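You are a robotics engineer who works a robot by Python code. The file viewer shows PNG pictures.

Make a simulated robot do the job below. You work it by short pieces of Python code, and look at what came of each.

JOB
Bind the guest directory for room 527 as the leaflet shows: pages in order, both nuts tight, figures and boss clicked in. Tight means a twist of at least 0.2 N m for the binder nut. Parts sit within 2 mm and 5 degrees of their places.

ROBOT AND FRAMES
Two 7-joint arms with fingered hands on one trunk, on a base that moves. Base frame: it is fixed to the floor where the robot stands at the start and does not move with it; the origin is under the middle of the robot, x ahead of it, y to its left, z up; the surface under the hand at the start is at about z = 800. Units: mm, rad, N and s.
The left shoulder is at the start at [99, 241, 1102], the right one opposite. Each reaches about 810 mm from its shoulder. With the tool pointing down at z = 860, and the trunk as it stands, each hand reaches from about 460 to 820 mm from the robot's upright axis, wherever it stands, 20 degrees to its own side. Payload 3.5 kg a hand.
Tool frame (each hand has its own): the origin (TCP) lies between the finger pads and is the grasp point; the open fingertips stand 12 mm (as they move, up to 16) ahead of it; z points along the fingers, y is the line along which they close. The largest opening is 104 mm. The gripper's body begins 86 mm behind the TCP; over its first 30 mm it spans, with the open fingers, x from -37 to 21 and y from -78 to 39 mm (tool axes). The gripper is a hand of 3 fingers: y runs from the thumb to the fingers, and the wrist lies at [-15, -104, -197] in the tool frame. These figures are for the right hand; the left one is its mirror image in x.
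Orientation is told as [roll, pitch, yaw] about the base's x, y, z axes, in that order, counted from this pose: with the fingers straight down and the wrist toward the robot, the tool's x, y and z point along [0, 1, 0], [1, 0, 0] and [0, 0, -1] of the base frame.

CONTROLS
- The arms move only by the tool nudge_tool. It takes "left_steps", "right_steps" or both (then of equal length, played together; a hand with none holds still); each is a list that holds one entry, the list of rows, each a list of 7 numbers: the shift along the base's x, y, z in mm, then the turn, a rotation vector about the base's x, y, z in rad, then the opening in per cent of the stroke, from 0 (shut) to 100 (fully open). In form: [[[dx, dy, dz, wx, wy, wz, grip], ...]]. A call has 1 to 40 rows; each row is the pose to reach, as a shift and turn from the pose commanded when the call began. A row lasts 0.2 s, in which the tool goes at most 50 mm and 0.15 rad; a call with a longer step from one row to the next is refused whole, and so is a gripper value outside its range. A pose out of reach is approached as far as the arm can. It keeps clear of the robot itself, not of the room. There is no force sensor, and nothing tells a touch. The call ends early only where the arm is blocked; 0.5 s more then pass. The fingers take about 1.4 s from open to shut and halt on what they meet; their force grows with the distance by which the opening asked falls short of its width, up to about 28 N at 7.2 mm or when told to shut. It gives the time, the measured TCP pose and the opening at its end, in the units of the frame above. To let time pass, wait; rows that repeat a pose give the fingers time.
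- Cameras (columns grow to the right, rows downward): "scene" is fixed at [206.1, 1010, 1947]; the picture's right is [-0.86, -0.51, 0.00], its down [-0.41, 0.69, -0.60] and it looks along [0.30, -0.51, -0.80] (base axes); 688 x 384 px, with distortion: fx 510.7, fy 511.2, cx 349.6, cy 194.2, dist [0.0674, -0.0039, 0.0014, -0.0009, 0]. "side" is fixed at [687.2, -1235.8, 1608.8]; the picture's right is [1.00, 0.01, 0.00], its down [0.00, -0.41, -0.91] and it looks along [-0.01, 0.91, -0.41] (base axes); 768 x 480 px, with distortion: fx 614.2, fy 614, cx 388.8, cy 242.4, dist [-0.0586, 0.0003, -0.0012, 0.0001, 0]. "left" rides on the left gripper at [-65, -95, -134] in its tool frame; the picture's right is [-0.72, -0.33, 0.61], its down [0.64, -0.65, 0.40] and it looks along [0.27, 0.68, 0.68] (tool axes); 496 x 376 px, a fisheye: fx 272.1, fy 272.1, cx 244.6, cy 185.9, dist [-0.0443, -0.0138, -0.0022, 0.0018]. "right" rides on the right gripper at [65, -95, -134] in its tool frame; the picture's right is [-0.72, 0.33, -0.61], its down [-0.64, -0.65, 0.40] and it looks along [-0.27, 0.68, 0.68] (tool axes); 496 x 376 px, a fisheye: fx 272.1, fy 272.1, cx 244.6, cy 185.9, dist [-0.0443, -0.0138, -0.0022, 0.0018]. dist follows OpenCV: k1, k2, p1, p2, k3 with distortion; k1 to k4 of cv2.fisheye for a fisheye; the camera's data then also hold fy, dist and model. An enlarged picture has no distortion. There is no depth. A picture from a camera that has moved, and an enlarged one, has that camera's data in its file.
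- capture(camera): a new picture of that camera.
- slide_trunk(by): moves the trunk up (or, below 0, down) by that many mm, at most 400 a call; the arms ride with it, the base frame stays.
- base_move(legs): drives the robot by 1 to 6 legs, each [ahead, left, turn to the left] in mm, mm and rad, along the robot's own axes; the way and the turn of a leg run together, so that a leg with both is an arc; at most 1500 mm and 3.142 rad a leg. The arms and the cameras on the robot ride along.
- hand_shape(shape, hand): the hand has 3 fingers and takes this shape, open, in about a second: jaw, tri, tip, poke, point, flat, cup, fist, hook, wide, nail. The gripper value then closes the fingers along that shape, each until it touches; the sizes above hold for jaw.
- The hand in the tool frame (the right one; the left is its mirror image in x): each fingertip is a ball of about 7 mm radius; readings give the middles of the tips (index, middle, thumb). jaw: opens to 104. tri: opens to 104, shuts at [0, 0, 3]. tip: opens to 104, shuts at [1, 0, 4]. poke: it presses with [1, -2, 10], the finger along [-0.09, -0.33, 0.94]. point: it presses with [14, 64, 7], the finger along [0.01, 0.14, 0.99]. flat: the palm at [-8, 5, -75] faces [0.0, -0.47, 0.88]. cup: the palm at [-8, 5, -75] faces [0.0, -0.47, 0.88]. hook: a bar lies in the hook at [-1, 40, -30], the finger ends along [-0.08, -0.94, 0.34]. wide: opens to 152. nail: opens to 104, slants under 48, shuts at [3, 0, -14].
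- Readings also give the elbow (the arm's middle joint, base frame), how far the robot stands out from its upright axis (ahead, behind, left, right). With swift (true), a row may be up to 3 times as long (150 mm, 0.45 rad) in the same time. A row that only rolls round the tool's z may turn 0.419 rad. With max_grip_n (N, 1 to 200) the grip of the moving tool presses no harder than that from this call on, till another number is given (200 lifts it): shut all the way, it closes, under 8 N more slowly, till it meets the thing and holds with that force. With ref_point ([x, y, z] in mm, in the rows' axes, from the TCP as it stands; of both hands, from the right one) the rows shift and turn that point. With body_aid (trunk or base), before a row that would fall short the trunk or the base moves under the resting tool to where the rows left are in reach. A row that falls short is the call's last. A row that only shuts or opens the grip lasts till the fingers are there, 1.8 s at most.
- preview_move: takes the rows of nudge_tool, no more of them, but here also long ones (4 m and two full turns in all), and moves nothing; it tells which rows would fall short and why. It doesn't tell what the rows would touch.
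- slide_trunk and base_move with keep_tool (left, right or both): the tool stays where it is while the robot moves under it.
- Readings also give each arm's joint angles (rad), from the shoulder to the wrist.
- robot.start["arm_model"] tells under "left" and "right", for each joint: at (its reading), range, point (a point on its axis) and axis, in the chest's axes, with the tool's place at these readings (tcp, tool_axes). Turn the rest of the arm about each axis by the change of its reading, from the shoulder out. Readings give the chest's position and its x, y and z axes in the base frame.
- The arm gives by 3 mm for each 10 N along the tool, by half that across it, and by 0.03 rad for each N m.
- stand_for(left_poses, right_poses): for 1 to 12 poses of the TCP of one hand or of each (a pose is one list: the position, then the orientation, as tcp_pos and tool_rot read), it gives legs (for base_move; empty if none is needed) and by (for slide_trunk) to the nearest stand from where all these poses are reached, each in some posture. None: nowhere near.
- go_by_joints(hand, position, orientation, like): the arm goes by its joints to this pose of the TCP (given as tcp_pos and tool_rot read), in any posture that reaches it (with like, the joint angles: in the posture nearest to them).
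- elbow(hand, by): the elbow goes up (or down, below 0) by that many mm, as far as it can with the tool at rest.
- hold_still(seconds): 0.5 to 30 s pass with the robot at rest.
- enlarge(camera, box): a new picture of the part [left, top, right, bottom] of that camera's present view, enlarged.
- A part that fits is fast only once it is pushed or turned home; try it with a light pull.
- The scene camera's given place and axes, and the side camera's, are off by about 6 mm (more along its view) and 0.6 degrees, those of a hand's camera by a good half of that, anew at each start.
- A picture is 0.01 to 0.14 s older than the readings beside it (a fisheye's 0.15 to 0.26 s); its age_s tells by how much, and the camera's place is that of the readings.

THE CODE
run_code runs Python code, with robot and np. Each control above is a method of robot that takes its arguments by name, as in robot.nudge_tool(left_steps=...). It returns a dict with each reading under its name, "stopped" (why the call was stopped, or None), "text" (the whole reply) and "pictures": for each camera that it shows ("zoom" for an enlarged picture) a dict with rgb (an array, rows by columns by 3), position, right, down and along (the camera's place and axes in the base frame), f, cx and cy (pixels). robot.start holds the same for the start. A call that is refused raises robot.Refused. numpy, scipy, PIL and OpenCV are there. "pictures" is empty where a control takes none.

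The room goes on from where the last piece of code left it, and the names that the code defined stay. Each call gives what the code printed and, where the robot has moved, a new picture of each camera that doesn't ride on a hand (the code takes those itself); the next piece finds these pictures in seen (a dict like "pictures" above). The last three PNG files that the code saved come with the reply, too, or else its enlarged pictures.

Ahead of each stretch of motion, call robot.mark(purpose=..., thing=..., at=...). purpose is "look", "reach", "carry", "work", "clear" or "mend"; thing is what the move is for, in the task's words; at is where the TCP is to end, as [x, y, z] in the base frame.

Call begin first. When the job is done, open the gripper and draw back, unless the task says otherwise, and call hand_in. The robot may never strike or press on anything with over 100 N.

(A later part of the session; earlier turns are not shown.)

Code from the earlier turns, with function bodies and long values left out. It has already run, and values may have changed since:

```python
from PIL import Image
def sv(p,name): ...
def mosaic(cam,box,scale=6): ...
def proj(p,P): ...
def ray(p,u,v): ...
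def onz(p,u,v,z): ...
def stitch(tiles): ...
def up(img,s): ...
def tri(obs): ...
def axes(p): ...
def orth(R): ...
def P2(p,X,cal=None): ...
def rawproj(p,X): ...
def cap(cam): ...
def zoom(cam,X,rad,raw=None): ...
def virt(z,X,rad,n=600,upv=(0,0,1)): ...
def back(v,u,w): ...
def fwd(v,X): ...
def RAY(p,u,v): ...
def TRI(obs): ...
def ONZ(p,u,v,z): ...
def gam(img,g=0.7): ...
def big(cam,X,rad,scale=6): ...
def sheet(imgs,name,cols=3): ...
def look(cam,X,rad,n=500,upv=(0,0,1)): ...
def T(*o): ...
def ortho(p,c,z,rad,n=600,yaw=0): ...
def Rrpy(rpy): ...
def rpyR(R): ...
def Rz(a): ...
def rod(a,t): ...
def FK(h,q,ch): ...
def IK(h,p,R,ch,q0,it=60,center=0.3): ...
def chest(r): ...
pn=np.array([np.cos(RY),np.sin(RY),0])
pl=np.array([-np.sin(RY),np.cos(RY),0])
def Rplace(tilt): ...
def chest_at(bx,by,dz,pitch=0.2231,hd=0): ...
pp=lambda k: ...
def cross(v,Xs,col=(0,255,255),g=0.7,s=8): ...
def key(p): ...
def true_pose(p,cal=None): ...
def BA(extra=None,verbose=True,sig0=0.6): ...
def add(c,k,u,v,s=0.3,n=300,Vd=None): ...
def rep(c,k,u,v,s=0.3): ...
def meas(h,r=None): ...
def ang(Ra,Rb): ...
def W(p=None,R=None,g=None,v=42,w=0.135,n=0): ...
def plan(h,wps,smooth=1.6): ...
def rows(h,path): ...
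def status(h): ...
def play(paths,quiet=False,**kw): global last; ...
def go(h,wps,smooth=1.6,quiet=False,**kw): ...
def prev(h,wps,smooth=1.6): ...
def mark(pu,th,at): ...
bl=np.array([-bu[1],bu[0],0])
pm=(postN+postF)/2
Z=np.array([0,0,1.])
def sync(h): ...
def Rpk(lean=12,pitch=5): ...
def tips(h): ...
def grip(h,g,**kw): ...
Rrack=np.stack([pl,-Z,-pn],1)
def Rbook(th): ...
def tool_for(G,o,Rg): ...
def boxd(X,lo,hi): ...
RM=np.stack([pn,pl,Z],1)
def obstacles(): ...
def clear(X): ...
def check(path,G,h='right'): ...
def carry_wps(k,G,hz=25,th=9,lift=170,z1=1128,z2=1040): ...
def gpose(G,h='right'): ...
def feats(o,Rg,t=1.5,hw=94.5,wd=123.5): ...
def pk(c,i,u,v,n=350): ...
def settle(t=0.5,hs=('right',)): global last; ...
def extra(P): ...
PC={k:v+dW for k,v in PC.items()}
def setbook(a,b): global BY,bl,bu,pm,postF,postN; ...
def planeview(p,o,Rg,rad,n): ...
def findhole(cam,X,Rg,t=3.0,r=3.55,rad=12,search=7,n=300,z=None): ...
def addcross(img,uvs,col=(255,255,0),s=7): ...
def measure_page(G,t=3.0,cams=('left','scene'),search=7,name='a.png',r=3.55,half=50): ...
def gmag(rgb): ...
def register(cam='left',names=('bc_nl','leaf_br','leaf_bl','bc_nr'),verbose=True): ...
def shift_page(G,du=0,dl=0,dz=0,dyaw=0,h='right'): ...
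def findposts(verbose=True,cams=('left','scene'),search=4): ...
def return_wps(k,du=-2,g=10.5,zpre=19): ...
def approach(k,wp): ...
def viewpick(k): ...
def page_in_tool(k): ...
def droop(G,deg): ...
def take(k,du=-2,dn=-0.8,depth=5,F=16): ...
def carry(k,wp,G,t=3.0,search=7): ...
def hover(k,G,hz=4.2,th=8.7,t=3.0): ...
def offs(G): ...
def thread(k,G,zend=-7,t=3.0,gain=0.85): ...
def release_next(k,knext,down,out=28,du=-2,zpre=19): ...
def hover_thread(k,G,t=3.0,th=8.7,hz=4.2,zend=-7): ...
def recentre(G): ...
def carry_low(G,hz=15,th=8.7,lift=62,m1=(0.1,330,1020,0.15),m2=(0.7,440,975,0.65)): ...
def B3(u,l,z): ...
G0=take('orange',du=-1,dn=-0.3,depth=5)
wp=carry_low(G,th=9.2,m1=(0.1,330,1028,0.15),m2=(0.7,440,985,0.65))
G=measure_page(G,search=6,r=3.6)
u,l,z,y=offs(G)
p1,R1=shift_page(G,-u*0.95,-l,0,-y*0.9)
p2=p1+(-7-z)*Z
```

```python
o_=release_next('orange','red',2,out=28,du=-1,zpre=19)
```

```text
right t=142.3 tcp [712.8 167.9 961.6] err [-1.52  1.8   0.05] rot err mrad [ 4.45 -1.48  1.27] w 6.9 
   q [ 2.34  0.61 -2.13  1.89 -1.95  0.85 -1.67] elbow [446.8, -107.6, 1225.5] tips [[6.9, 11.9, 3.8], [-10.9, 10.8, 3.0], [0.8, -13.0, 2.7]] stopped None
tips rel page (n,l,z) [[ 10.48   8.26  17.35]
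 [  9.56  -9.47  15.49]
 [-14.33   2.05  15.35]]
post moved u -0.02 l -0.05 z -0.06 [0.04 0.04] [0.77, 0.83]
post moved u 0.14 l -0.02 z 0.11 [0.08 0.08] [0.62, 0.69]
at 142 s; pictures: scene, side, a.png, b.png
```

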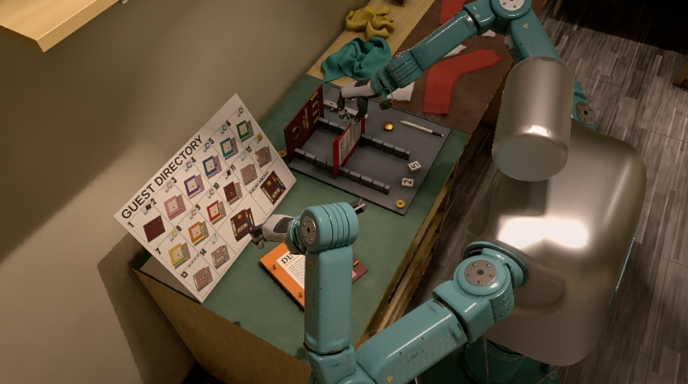

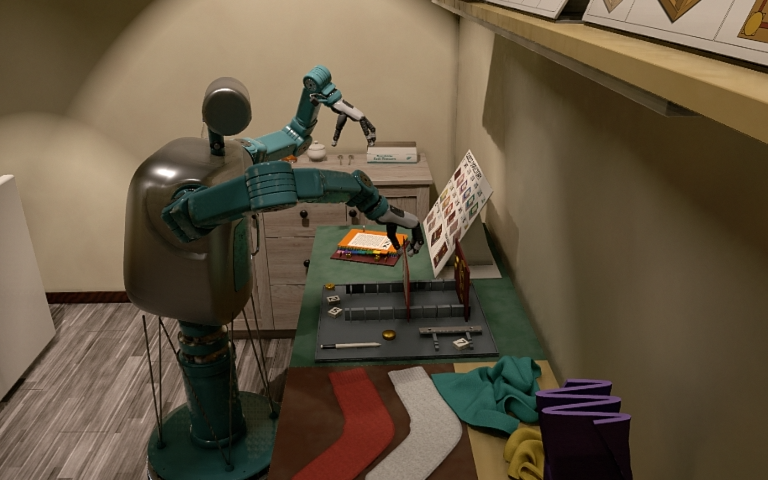

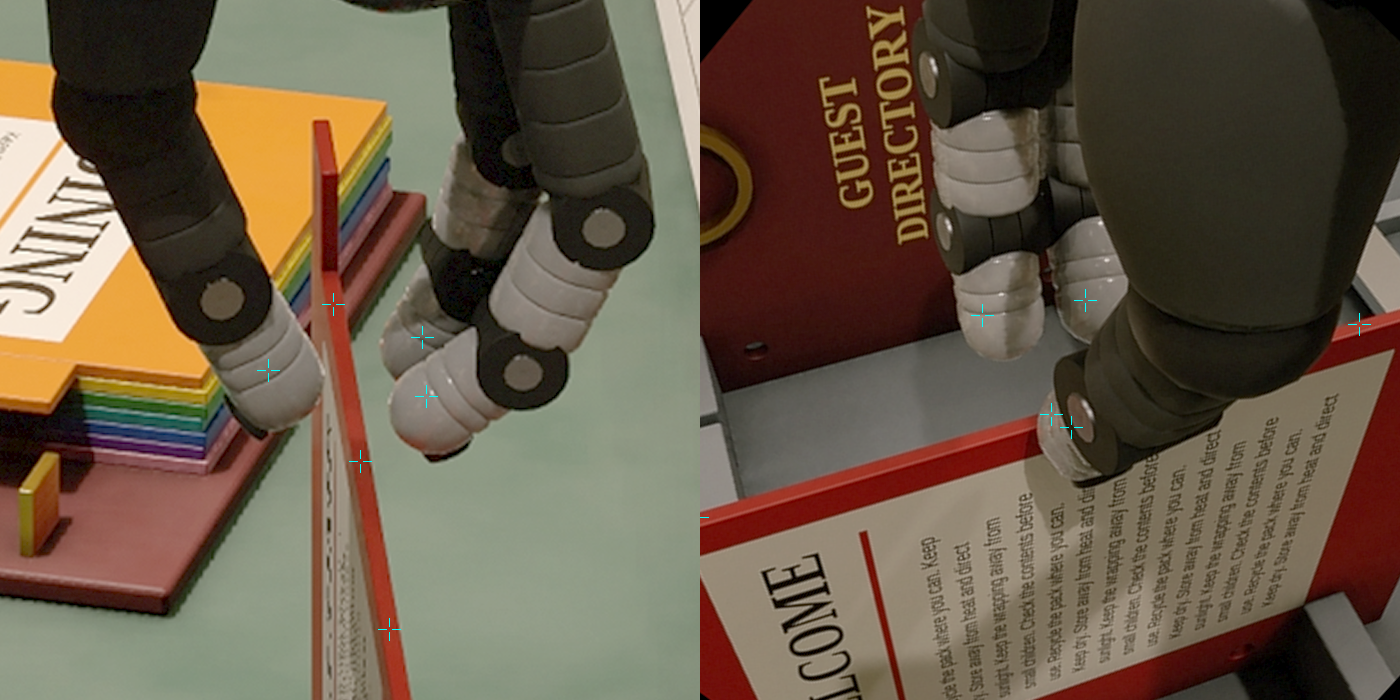

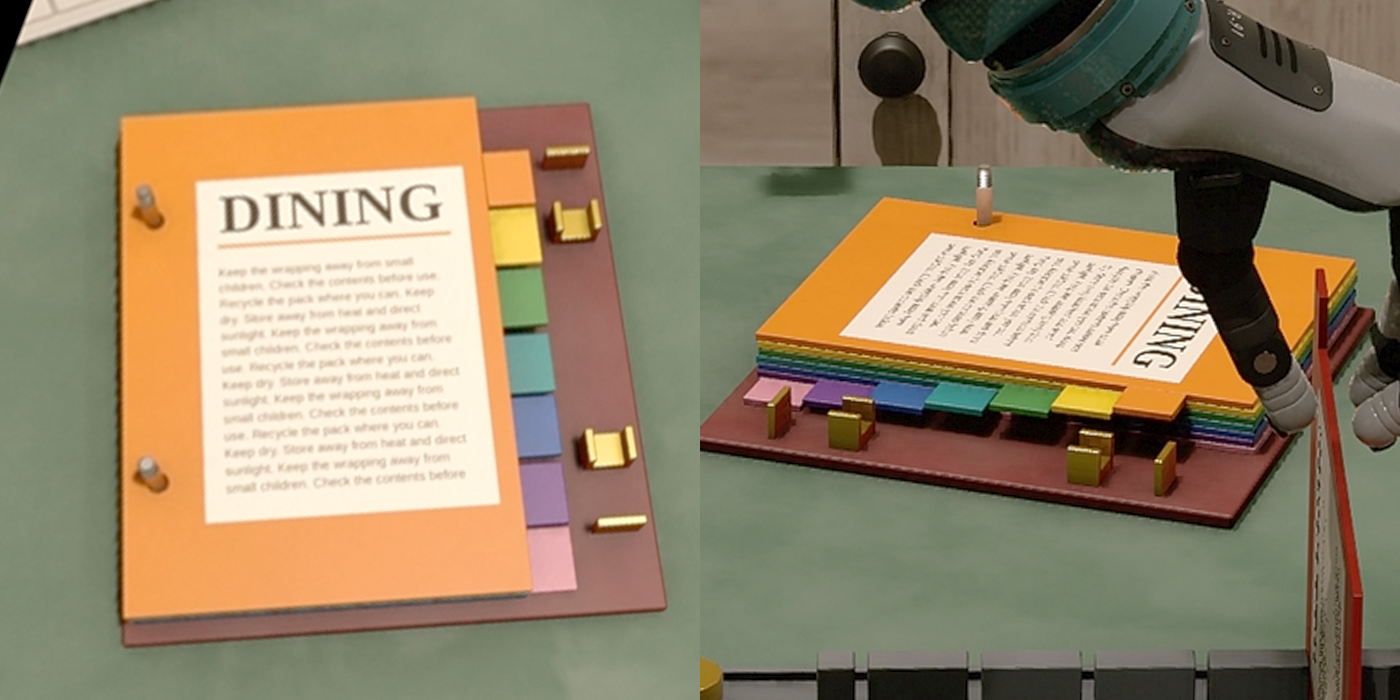

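```python
def hover(k,G,hz=4.6,th=8.7,t=3.0):
    sync('right'); ph,Rh=tool_for(G,pm+hz*Z,Rbook(th)); mark('carry',k+' page',ph)
    go('right',[W(ph+5*Z,Rh,v=12,w=0.05),W(ph,Rh,v=6)],1.2,quiet=True); settle(); register(verbose=False)
    return measure_page(G,t=t,search=7,r=3.6)
G0=take('red',du=-1,dn=-0.5,depth=5); G=droop(recentre(G0),5.3)
wp=carry_low(G,th=9.2,m1=(0.3,320,1028,0.18),m2=(0.8,435,985,0.66)); check(plan('right',wp,2.0),G0)
G=carry('red',wp,G,search=8)
u,l,z,y=offs(G)
if abs(z-15)<9 and np.hypot(u,l)<7 and abs(y)<3: G,G3=hover_thread('red',G,th=9.2,hz=4.8,zend=-7.5)
```

```text
right t=144.4 tcp [713.2 164.2 937.4] err [-0.82 -1.89 -0.15] rot err mrad [ 6.44 -1.37 -1.56] w 0.0 
   q [ 2.29  0.61 -2.14  1.9  -2.04  0.84 -1.62] elbow [454.7, -106.7, 1210.0] tips [[6.1, 6.3, 3.6], [-9.6, 5.6, 3.7], [-0.3, -7.0, 3.0]] stopped None
tips rel page (n,l,z) [[  5.1    3.71  -7.25]
 [  4.58 -11.81  -9.69]
 [ -8.13  -2.68  -8.77]]
page        0    0   14   30   35   39   42   54   78  104  128  147  161  174  188  200  210  220  227  221  213  209  207
hand       96  104  117  130  139  147  154  160  164  170  177  177  174  175  177  176  164  154  148  147  152  157  160
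forearm   289  304  329  349  360  369  376  376  371  364  357  349  340  331  321  307  288  269  249  229  208  194  189
zmin      812  827  851  867  872  876  879  878  874  871  870  872  875  880  885  886  884  881  879  877  875  874  873
xmax        0    0    0    0  706  705  704  705  707  710  711  713  713  712  711  710  709  709  715  720  725  727  728
ikerr       0    0    0    0    0    0    0    0    0    0    0    0    0    0    0    0    0    0    0    0    0    0    0
marg       49   55   62   67   71   75   73   67   65   63   62   60   59   57   55   54   54   53   52   51   49   48   48
right t=150.0 tcp [598.4 486.9 884.3] err [0.99 1.09 0.87] rot err mrad [ 0.47  0.59 10.75] w 0.0 
   q [ 1.85  0.02 -1.91  1.75 -2.24  0.67  0.97] elbow [518.0, 65.5, 1110.6] tips [[6.1, 6.3, 3.6], [-9.6, 5.6, 3.7], [1.1, -6.9, 2.2]] stopped None
reg [-0.18 -0.15  0.16] [0.02 0.04 0.1 ] [('bc_nl', 0.97, 0.03), ('leaf_br', 0.97, 0.0), ('leaf_bl', 0.98, 0.02), ('bc_nr', 0.99, 0.03)]
holes dist 100.09 res/score [0.11 0.11 0.78 0.77 0.08 0.08 0.72 0.73] 
 off u -1.44 l 1.74 z 15.40 | yaw 0.45 roll -1.08 tilt 9.39  grip l -115.7 u -1.5
right t=151.6 tcp [598.4 484.5 872.3] err [ 0.36 -0.64 -0.98] rot err mrad [ 0.18  3.4  -9.89] w 0.0 
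   q [ 1.82  0.02 -1.91  1.75 -2.31  0.69  1.  ] elbow [522.3, 66.1, 1099.6] tips [[6.1, 6.3, 3.6], [-9.6, 5.6, 3.7], [1.1, -6.9, 2.2]] stopped None
holes dist 100.14 res/score [0.04 0.04 0.79 0.81 0.01 0.01 0.76 0.77] 
 off u 1.04 l -0.91 z 3.87 | yaw -0.31 roll -0.27 tilt 9.20  grip l -115.3 u -1.5
right t=153.6 tcp [597.8 485.8 861.1] err [-0.11 -0.17 -0.81] rot err mrad [ 0.19  3.55 -2.43] w 0.0 
   q [ 1.79  0.02 -1.92  1.74 -2.33  0.68  0.99] elbow [517.2, 68.1, 1091.2] tips [[6.1, 6.3, 3.6], [-9.6, 5.6, 3.7], [1.1, -6.9, 2.2]] stopped None
holes dist 100.82 res/score [0.   0.   0.65 0.66 0.58 0.58 0.57 0.57] 
 off u -0.06 l -0.51 z -5.74 | yaw 0.11 roll -0.83 tilt 8.46  grip l -114.4 u -2.3
at 154 s; pictures: scene, side, a.png
```

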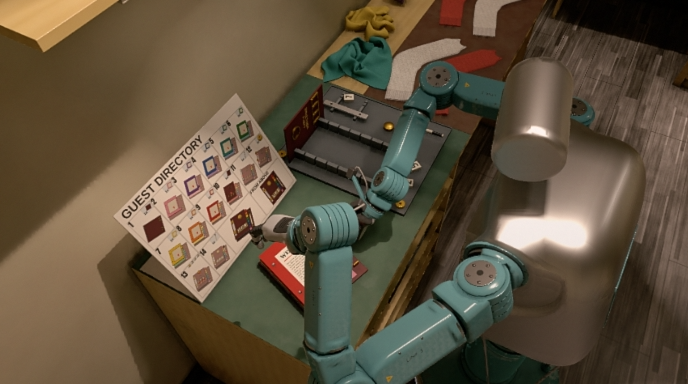

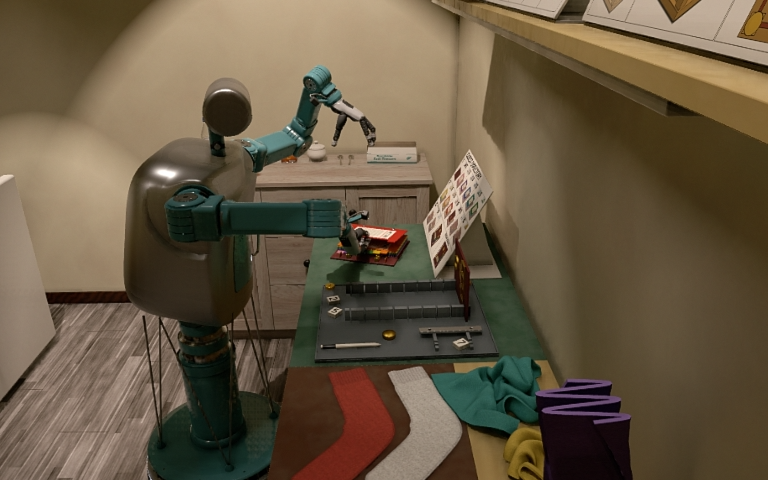

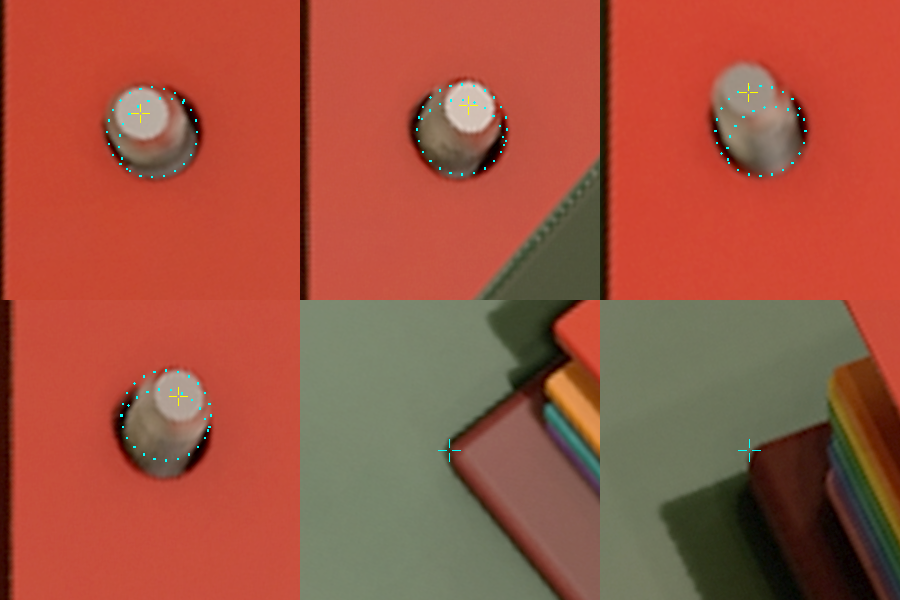

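```python
o_=release_next('red','cover',1,out=28,du=-1,zpre=19)
Rc=Rrack
for sgn in (-1,1):
    X=PC['cover']-124*Z+sgn*50*pl-2*pn
    try:
        v=findhole('right',X,Rc,4.0,r=3.6,search=7); o,d=RAY(*v['ob']); Y=o+d*((X-o)@pn)/(d@pn); print((Y-PC['cover'])@RM,v['score']); Image.fromarray(v['show']).save('c.png')
    except Exception as e: print(e)
```

```text
right t=160.6 tcp [858.3 173.5 964.3] err [-0.26 -0.74 -1.05] rot err mrad [ 8.26  1.74 -2.39] w 11.1 
   q [ 2.07  0.32 -1.97  1.04 -1.58  0.79 -2.32] elbow [501.6, -24.8, 1168.2] tips [[6.3, 10.6, 2.9], [-11.6, 12.3, 2.8], [0.2, -12.1, 2.9]] stopped None
tips rel page (n,l,z) [[ 10.25   4.9   16.93]
 [ 12.1  -12.82  14.54]
 [-12.31  -1.06  14.08]]
post moved u 0.01 l -0.06 z -0.07 [0.05 0.05] [0.79, 0.83]
post moved u 0.11 l -0.01 z 0.16 [0.08 0.08] [0.6, 0.7]
[  -2.    -52.58 -129.39] 0.4286475817613921
[  -2.     49.89 -129.27] 0.4246633463741287
at 161 s; pictures: scene, side, a.png, b.png, c.png
```

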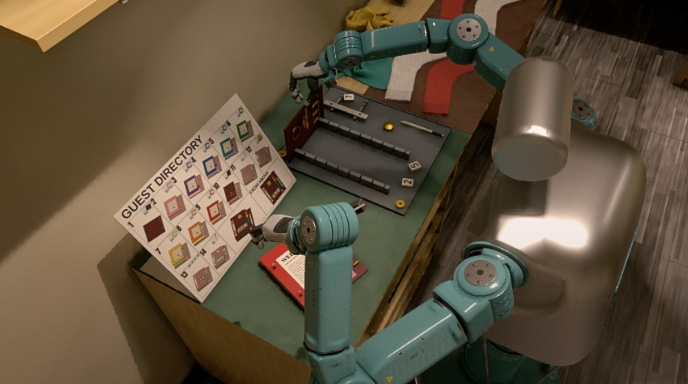

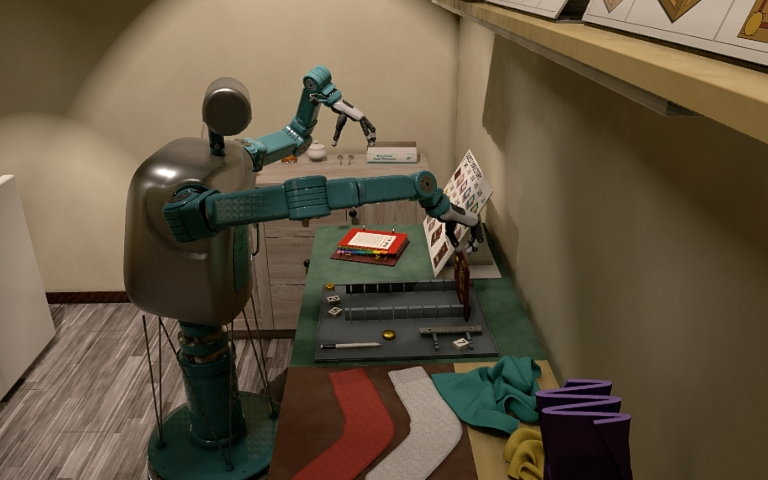

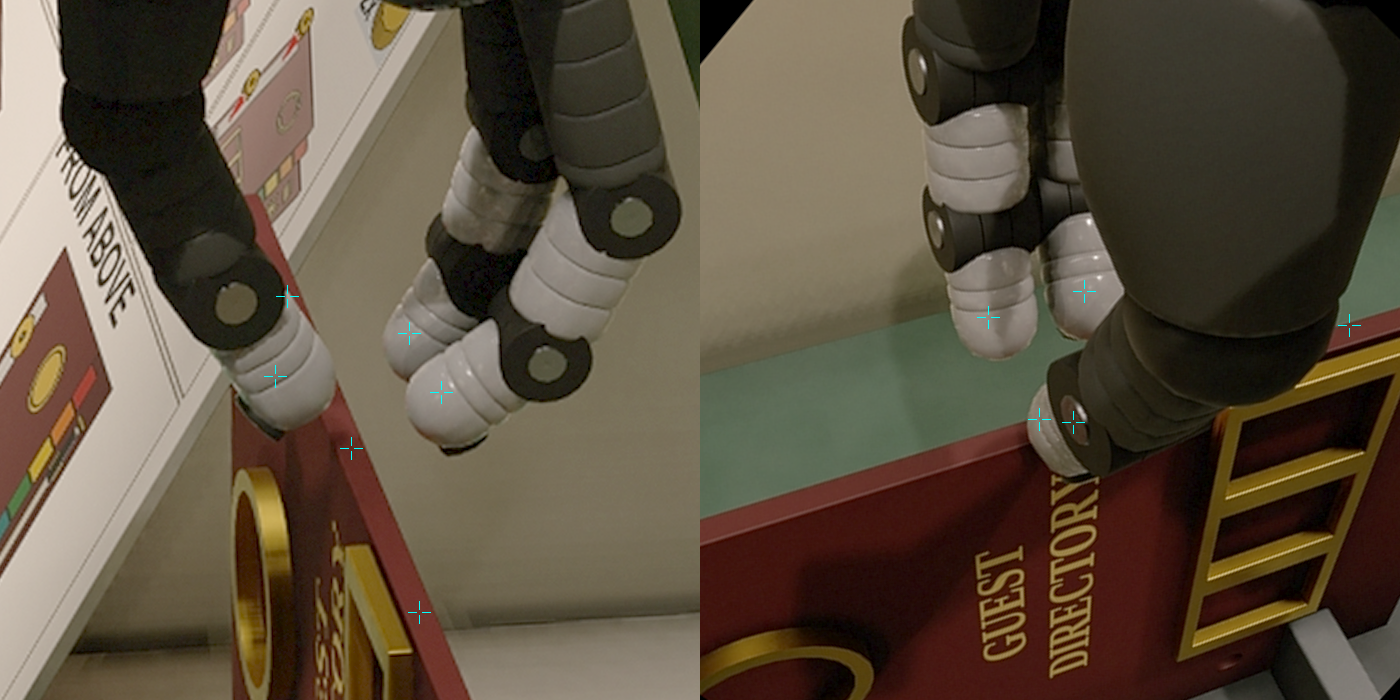

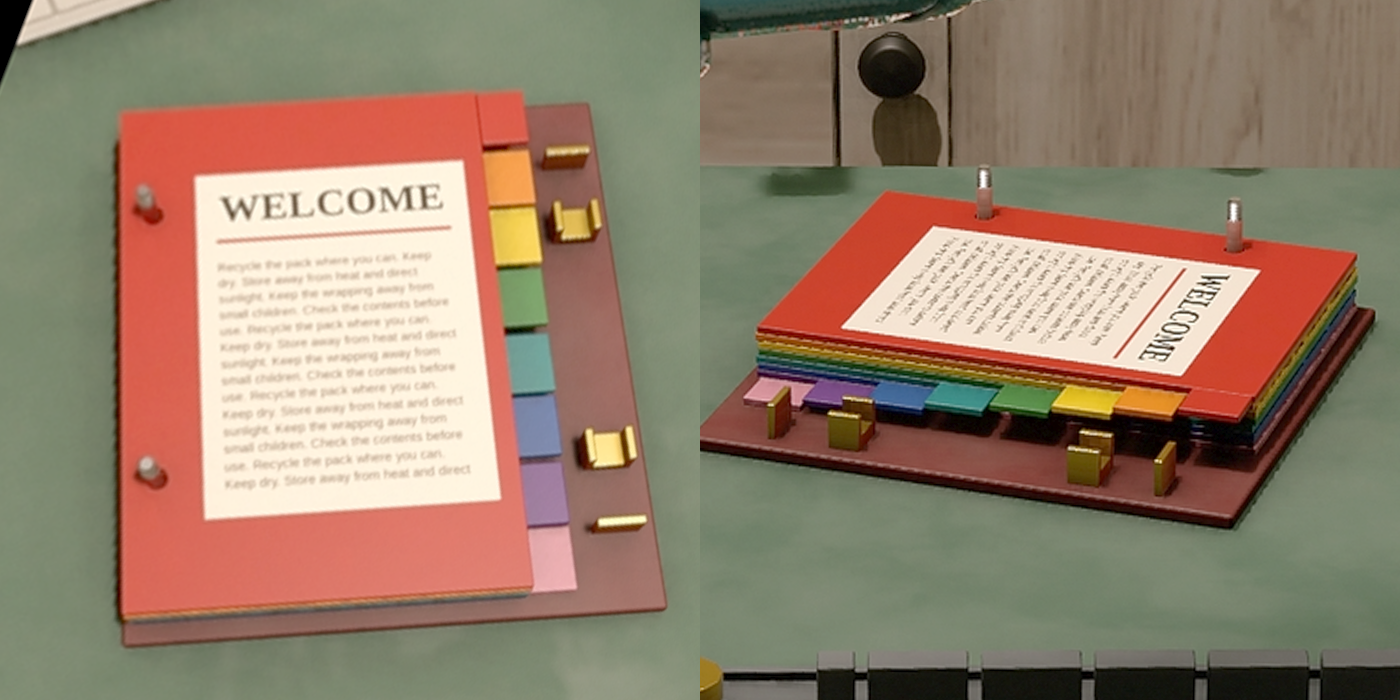

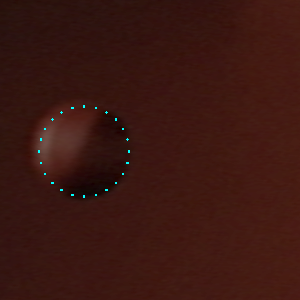

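```python
def page_in_tool(k):
    p,R=meas('right'); o=PC[k]-125*Z
    return R.T@(o-p),R.T@Rrack
G0=take('cover',du=-3,dn=0.4,depth=6.5,F=23); G=droop(recentre(G0),7.5)
PG=np.array([[a,b,0] for a in np.linspace(-103,103,33) for b in np.linspace(16,-125,18)],float)
wp=carry_low(G,hz=28,th=8.5,m1=(0.5,265,1030,0.2),m2=(0.88,420,1000,0.66)); check(plan('right',wp,2.0),G0); prev('right',wp,2.0)
```

```text
right t=162.8 tcp [857.6 172.  940.7] err [-1.67 -0.28  0.85] rot err mrad [ 1.58 -3.65 -2.  ] w 3.1 
   q [ 2.05  0.31 -2.04  1.06 -1.6   0.72 -2.27] elbow [504.9, -25.7, 1167.7] tips [[6.2, 6.7, 3.0], [-11.1, 6.4, 4.0], [-0.5, -9.7, 1.9]] stopped None
tips rel page (n,l,z) [[  5.59   3.36  -7.13]
 [  5.57 -13.62 -10.57]
 [-10.77  -3.39  -8.47]]
page        0    0   12   28   31   34   37   38   42   70  101  128  149  165  182  195  205  217  229  221  212  208  207
hand       99  114  138  157  167  174  180  183  185  183  175  171  169  171  175  176  164  153  148  147  152  159  162
forearm   292  307  331  350  361  368  374  374  370  364  358  352  345  337  328  314  294  274  253  232  211  196  190
zmin      811  826  849  865  868  871  874  875  873  872  874  878  883  891  898  900  898  896  895  894  893  892  891
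xmax        0    0    0    0  815  791  769  757  753  750  747  743  739  733  727  723  721  721  725  730  733  736  736
ikerr       0    0    0    0    0    0    0    0    0    0    0    0    0    0    0    0    0    0    0    0    0    0    0
marg       58   63   68   72   75   78   79   78   76   74   72   70   68   65   63   61   60   58   57   55   53   51   51
23 rows: every row is in reach
right fingertips at the last pose, as now bent (base frame): [[605.0, 485.0, 887.0], [590.0, 493.0, 887.0], [599.0, 488.0, 903.0]]
at 163 s; pictures: scene, side
```

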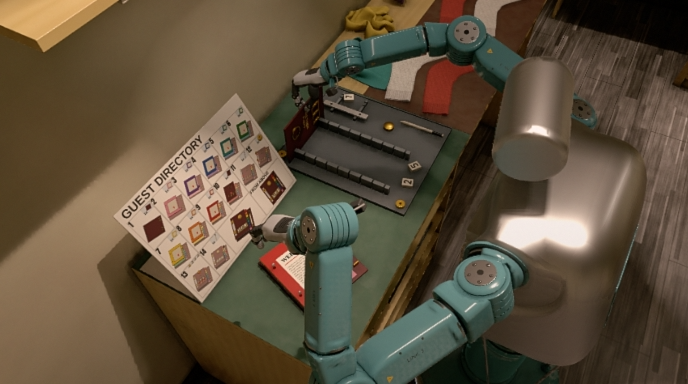

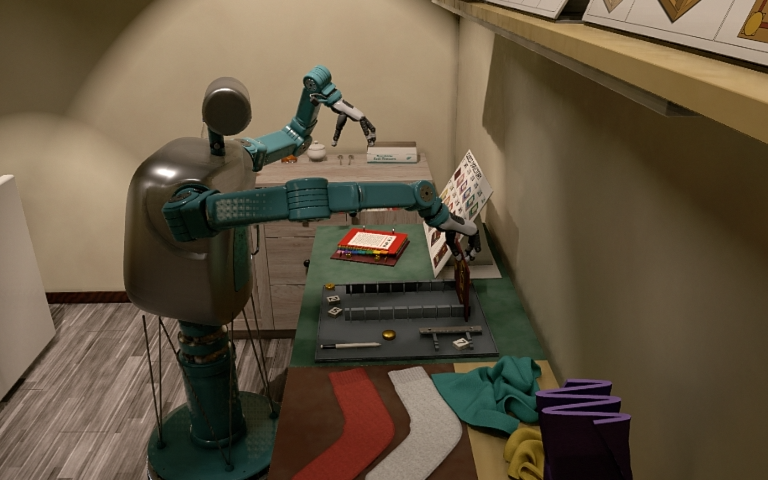

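```python
wp=carry_low(G,hz=28,th=8.5,lift=68,m1=(0.52,235,1032,0.18),m2=(0.88,420,1000,0.66)); check(plan('right',wp,2.0),G0)
mark('carry','front cover',wp[-1]['p']); go('right',wp,2.0,quiet=True); settle(); register()
Gn=measure_page(G,t=4.0,search=8,r=3.6)
o,Rg=gpose(G); sheet([cross(look(c,o-55*Rg[:,1],135,700),feats(o,Rg,2,102,124)) for c in ('left','right')],'b.png',2)
```

```text
page        0    0   14   32   37   39   40   39   37   54   88  118  143  162  180  194  205  216  228  221  212  208  207
hand       99  115  140  161  171  177  182  183  182  184  175  169  167  169  174  176  164  154  148  147  152  159  162
forearm   292  308  333  353  364  372  377  376  371  366  360  353  346  338  329  316  296  275  254  232  212  196  190
zmin      811  826  851  869  874  876  877  876  874  873  874  877  883  890  897  900  899  897  895  894  893  892  891
xmax        0    0    0    0  806  784  760  748  746  744  742  740  736  732  727  723  721  720  725  729  733  736  736
ikerr       0    0    0    0    0    0    0    0    0    0    0    0    0    0    0    0    0    0    0    0    0    0    0
marg       58   63   67   72   74   77   78   79   81   80   77   74   70   67   63   61   60   59   57   55   53   51   51
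right t=168.4 tcp [598.2 484.3 895.3] err [ 1.33 -0.88  0.36] rot err mrad [ 3.12 -6.22  5.02] w 1.2 
   q [ 1.86  0.04 -1.92  1.78 -2.33  0.63  1.04] elbow [520.3, 59.5, 1114.1] tips [[5.1, 5.9, 3.2], [-12.0, 4.9, 2.1], [1.3, -9.3, 2.6]] stopped None
reg [-0.28 -0.13  0.34] [-0.05  0.07 -0.05] [('leaf_br', 0.97, 0.02), ('leaf_bl', 0.98, 0.02), ('bc_nr', 0.99, 0.01)]
holes dist 107.63 res/score [0.07 0.07 0.43 0.23 4.52 4.52 0.18 0.07] 
 off u -5.38 l -0.67 z 33.62 | yaw 6.82 roll -1.97 tilt 5.78  grip l -114.5 u -9.8
at 168 s; pictures: scene, side, a.png, b.png
```

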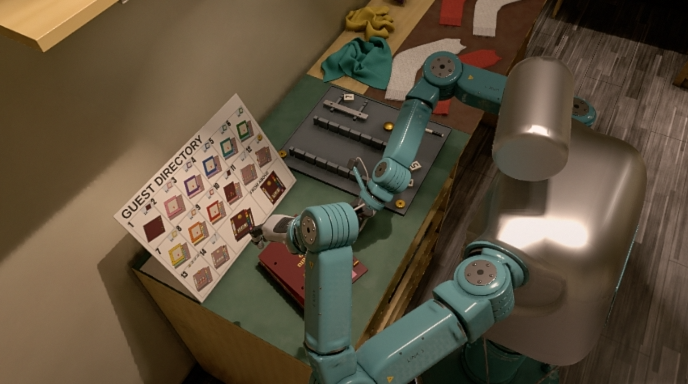

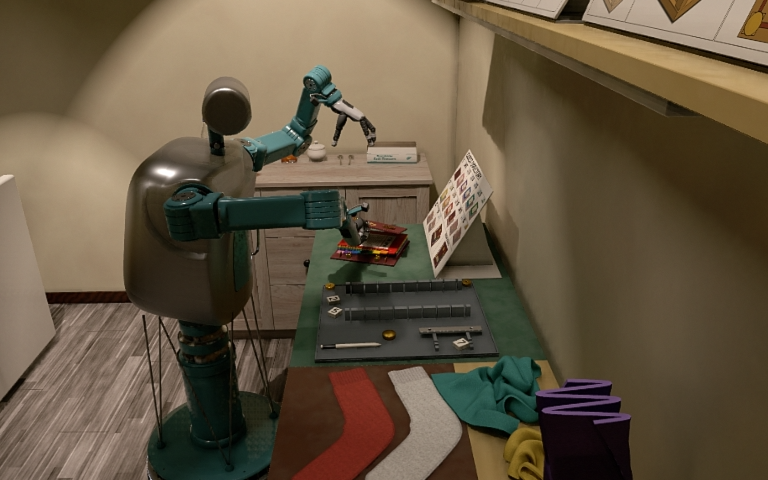

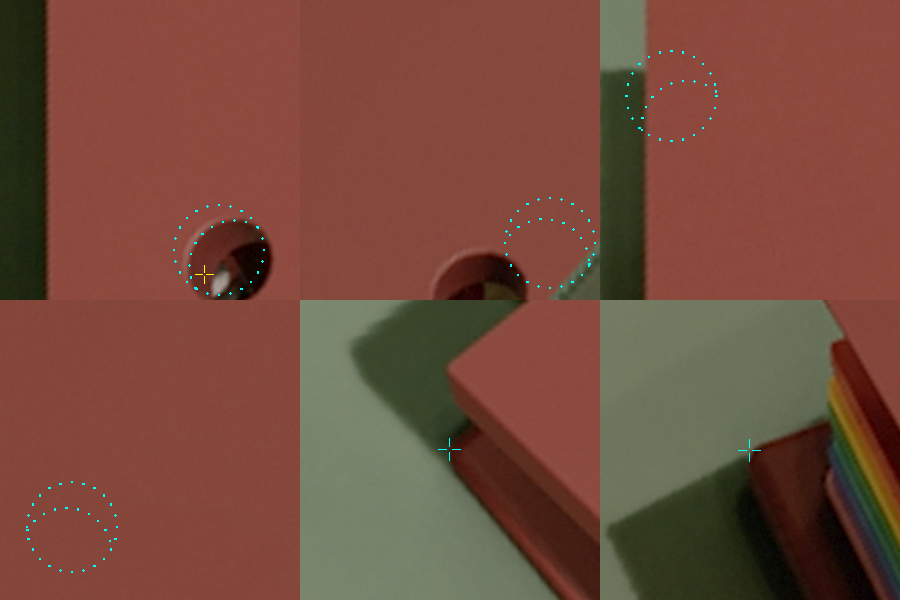

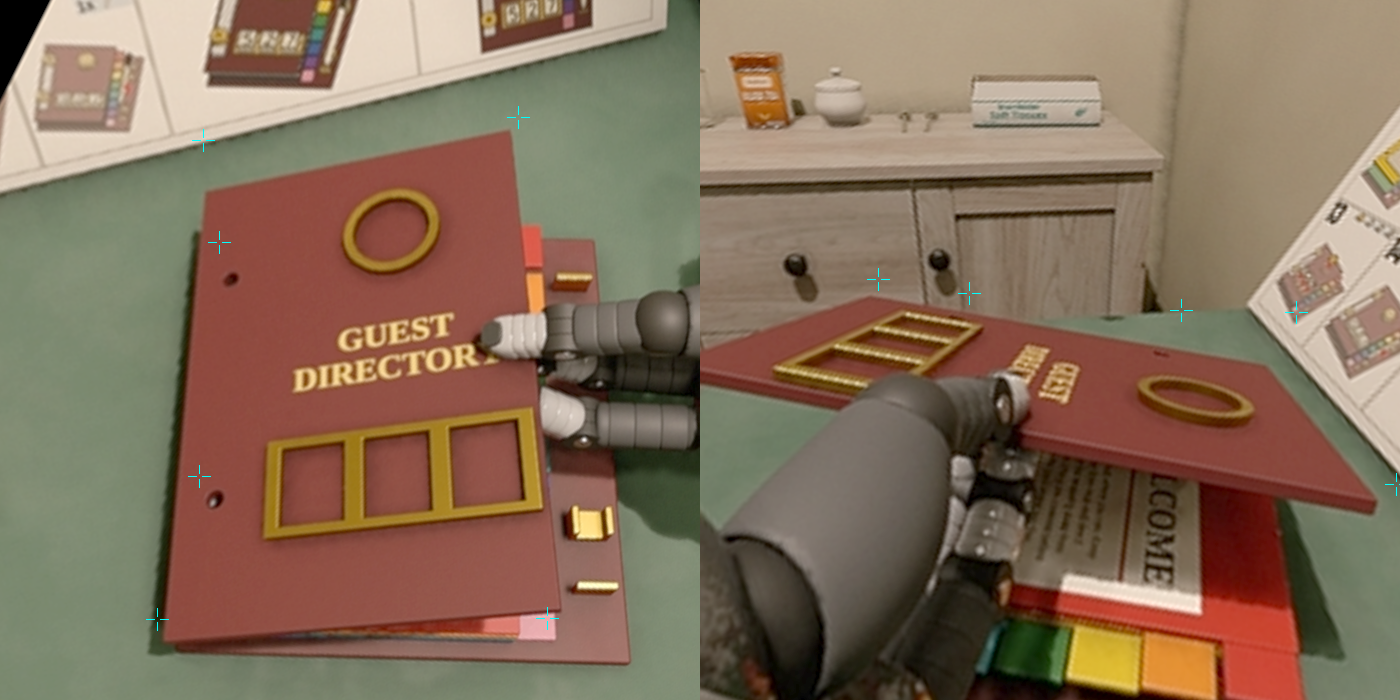

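```python
Gp=droop(G,9.5); Gp=(Gp[0]-3*Gp[1][:,0],Gp[1])
Gn=measure_page(Gp,t=4.0,search=8,r=3.6); Gn=measure_page(Gn,t=4.0,search=4,r=3.6); print(Gn)
sheet([gam(look('side',pm-60*bl,120,800)['rgb'],0.55),gam(look('scene',pm,80,800)['rgb'],0.55)],'b.png',2)
```

```text
holes dist 100.79 res/score [0.68 0.68 0.64 0.64 1.19 1.19 0.6  0.65] 
 off u -5.55 l -4.49 z 12.71 | yaw 1.70 roll -6.86 tilt 16.35  grip l -115.2 u -2.8
holes dist 100.75 res/score [0.68 0.68 0.72 0.72 1.23 1.23 0.68 0.73] 
 off u -5.73 l -4.45 z 12.52 | yaw 1.72 roll -6.80 tilt 16.44  grip l -115.4 u -2.7
(array([-20.  ,  21.64, 115.32]), array([[ 0.98, -0.2 ,  0.08],
       [ 0.12,  0.18, -0.98],
       [ 0.18,  0.96,  0.2 ]]))
at 168 s; pictures: a.png, b.png
```

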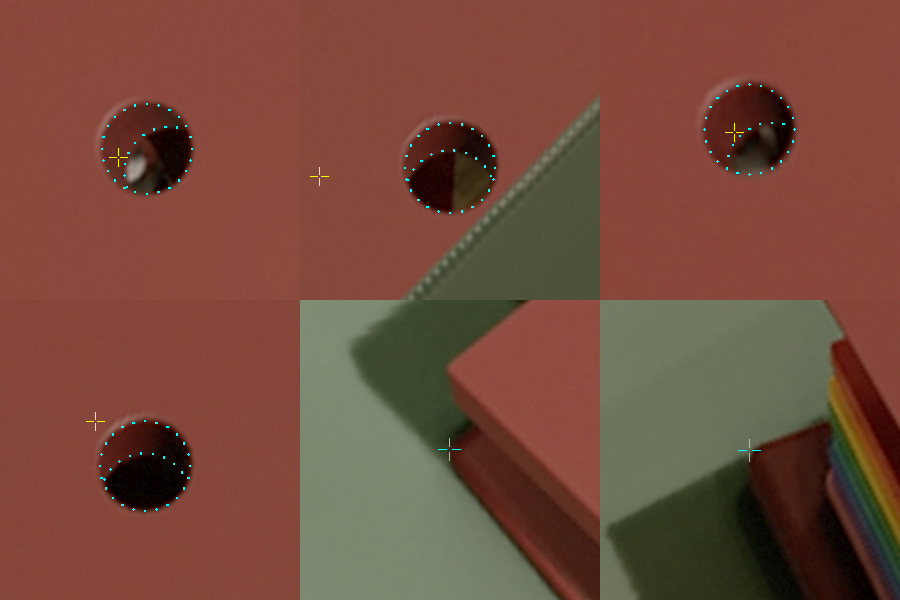

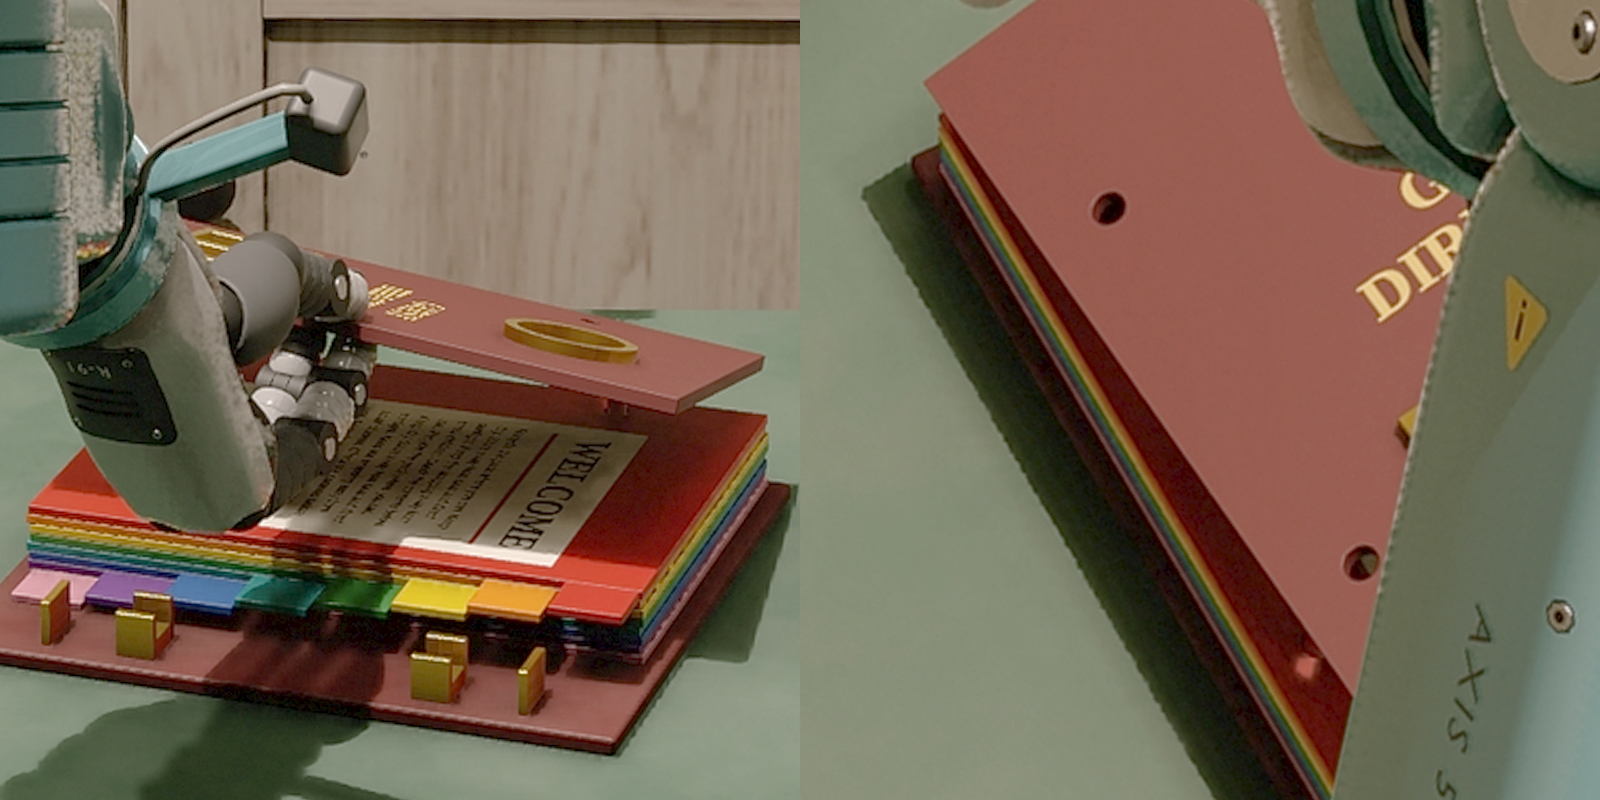

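```python
G=Gn; sync('right'); ph,Rh=tool_for(G,pm+13*Z,Rbook(9.5)); print(ph,Rh[:,2])
mark('carry','front cover',ph)
go('right',[W(ph,Rh,v=12,w=0.06)],1.2,quiet=True,max_grip_n=200); settle(); register()
Gn=measure_page(G,t=4.0,search=8,r=3.6)
```

```text
[596.88 485.85 881.32] [0.44 0.9  0.04]
right t=170.4 tcp [599.  487.8 880.2] err [ 2.12  1.95 -1.12] rot err mrad [ 5.36  3.63 -2.13] w 1.1 
   q [ 1.65  0.07 -1.87  1.81 -2.76  0.75  1.17] elbow [510.5, 48.0, 1052.7] tips [[3.7, 5.9, 2.7], [-9.7, 4.7, 2.9], [1.4, -8.1, 2.8]] stopped None
reg [-0.25 -0.3   0.24] [ 0.02 -0.   -0.03] [('bc_nl', 0.82, 0.03), ('leaf_br', 0.97, 0.01), ('leaf_bl', 0.98, 0.02), ('bc_nr', 0.99, 0.01)]
holes dist 100.16 res/score [0.06 0.06 0.73 0.7  0.06 0.06 0.71 0.7 ] 
 off u -0.41 l 1.09 z 15.28 | yaw -0.08 roll -2.18 tilt 7.90  grip l -113.5 u -1.2
at 170 s; pictures: scene, side, a.png
```

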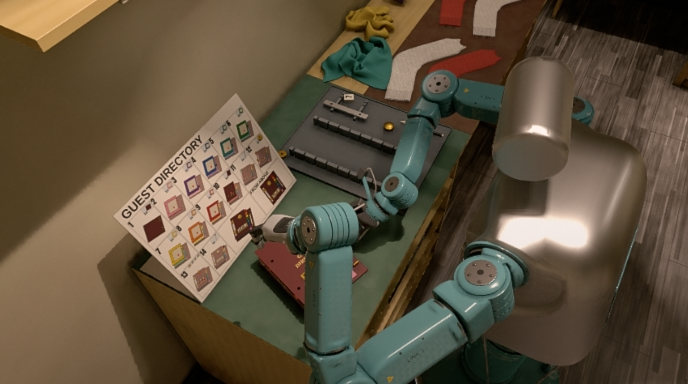

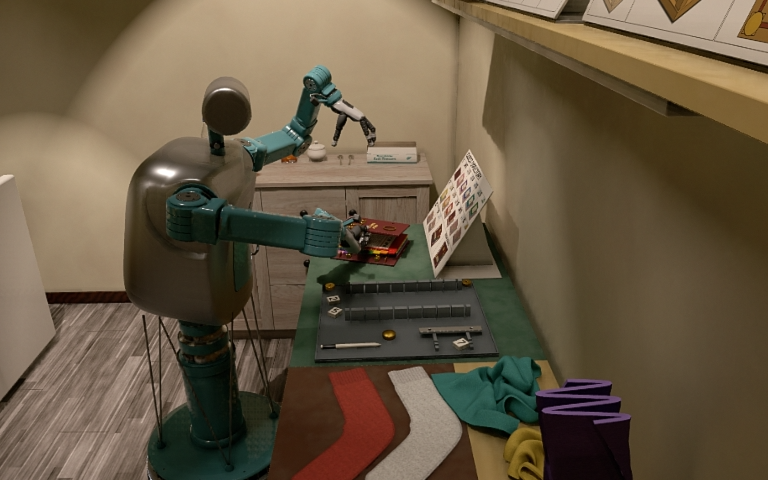

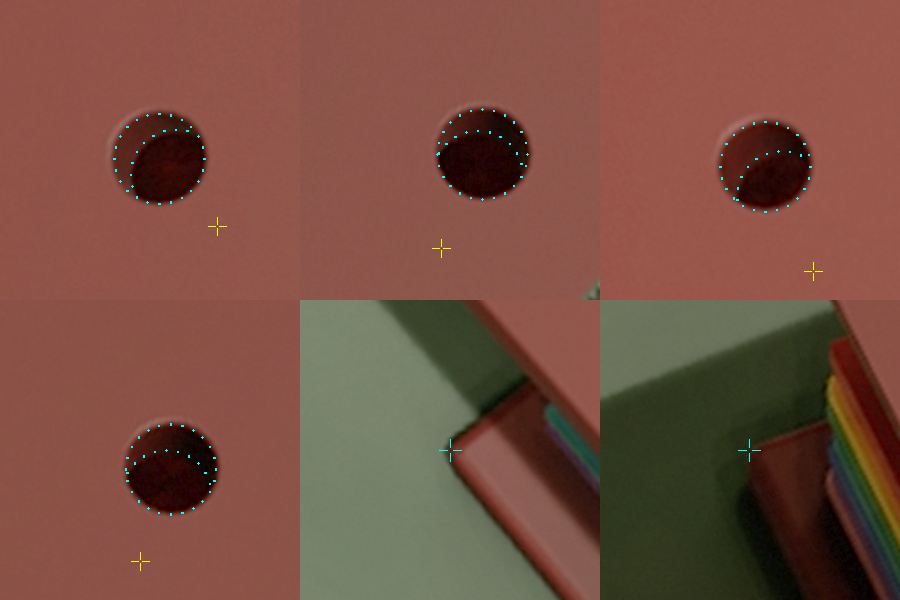

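```python
G=Gn; G,G3=hover_thread('front cover',G,t=4.0,th=10,hz=5.2,zend=-6)
sheet([gam(look('side',pm-130*bl-15*Z,80,800)['rgb'],0.55)],'b.png',1)
```

```text
right t=172.0 tcp [596.5 487.1 874.2] err [-2.35 -0.29 -0.09] rot err mrad [-3.99  1.98 -3.87] w 1.1 
   q [ 1.67  0.05 -1.89  1.81 -2.73  0.79  1.15] elbow [516.8, 58.9, 1057.8] tips [[3.7, 5.9, 2.7], [-9.7, 4.7, 2.9], [1.4, -8.1, 2.8]] stopped None
holes dist 100.15 res/score [0.08 0.08 0.74 0.75 0.09 0.09 0.71 0.71] 
 off u -1.24 l 0.14 z 4.94 | yaw 0.08 roll -0.03 tilt 9.99  grip l -114.6 u -2.3
right t=173.9 tcp [598.4 487.  863.5] err [-1.3  -0.02  0.15] rot err mrad [-4.12  2.04 -3.75] w 1.1 
   q [ 1.66  0.04 -1.91  1.79 -2.76  0.78  1.17] elbow [511.8, 58.0, 1050.6] tips [[3.7, 5.9, 2.7], [-9.7, 4.7, 2.9], [1.6, -7.2, 2.4]] stopped None
holes dist 100.34 res/score [0.34 0.34 0.66 0.67 0.06 0.06 0.65 0.69] 
 off u -0.09 l -0.34 z -3.97 | yaw 0.11 roll 0.49 tilt 9.18  grip l -113.4 u -1.5
at 174 s; pictures: scene, side, a.png, b.png
```

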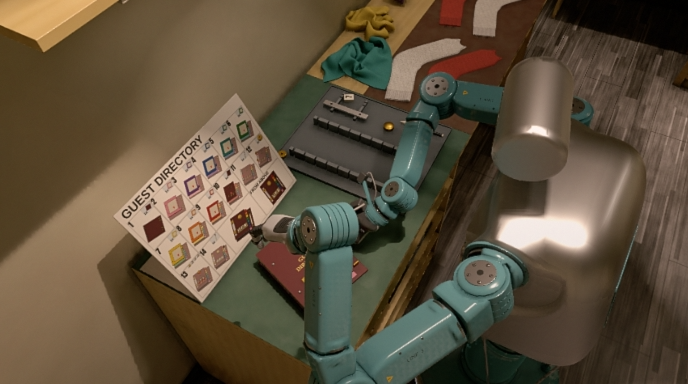

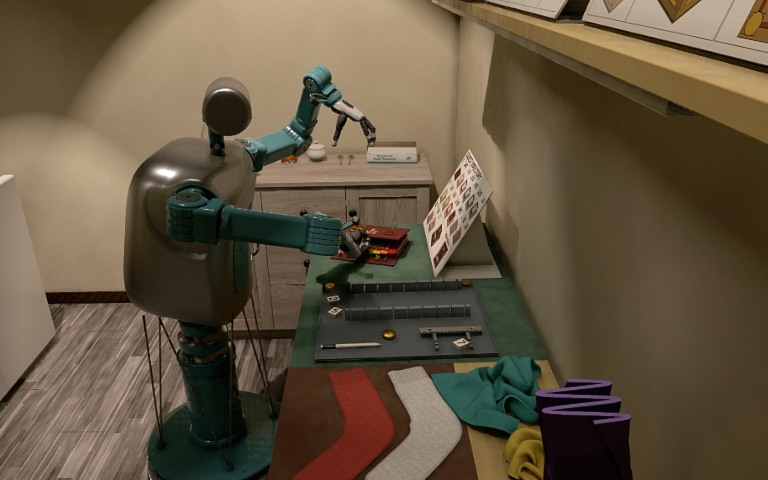

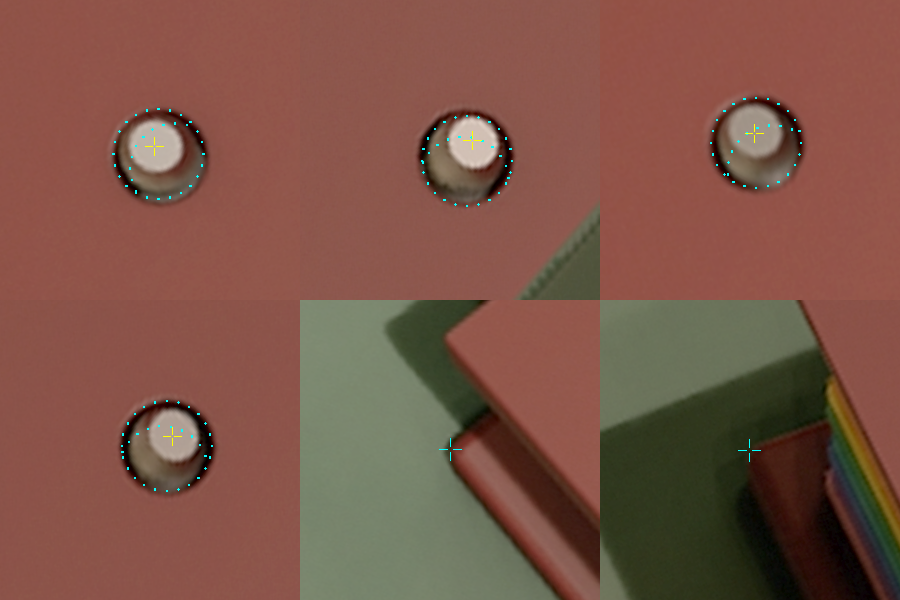

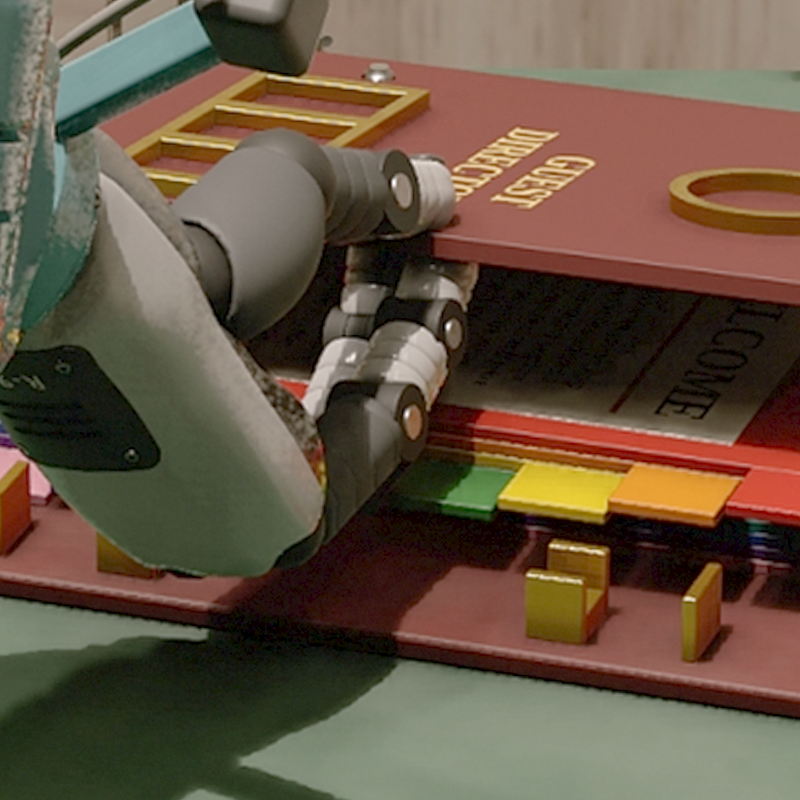

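```python
sc=big('scene',[760,20,815],150); sd=big('side',[760,20,815],150)
o1=ortho(sc,[760,0],820,170,850); o2=ortho(sd,[760,0],820,170,850); sheet([gam(o1['rgb'],0.55),gam(o2['rgb'],0.55)],'a.png',2)
V={}
its=[('bar_f',[860,12,825]),('bar_n',[760,6,825]),('boss',[686,5,820]),('nut2',[890,262,820])]
ims=[]
for c in ('scene','side'):
    for k,X in its: V[c,k]=look(c,X,30,400); ims.append(gam(V[c,k]['rgb'],0.6))
sheet(ims,'b.png',4)
```

```text
at 174 s; pictures: a.png, b.png
```

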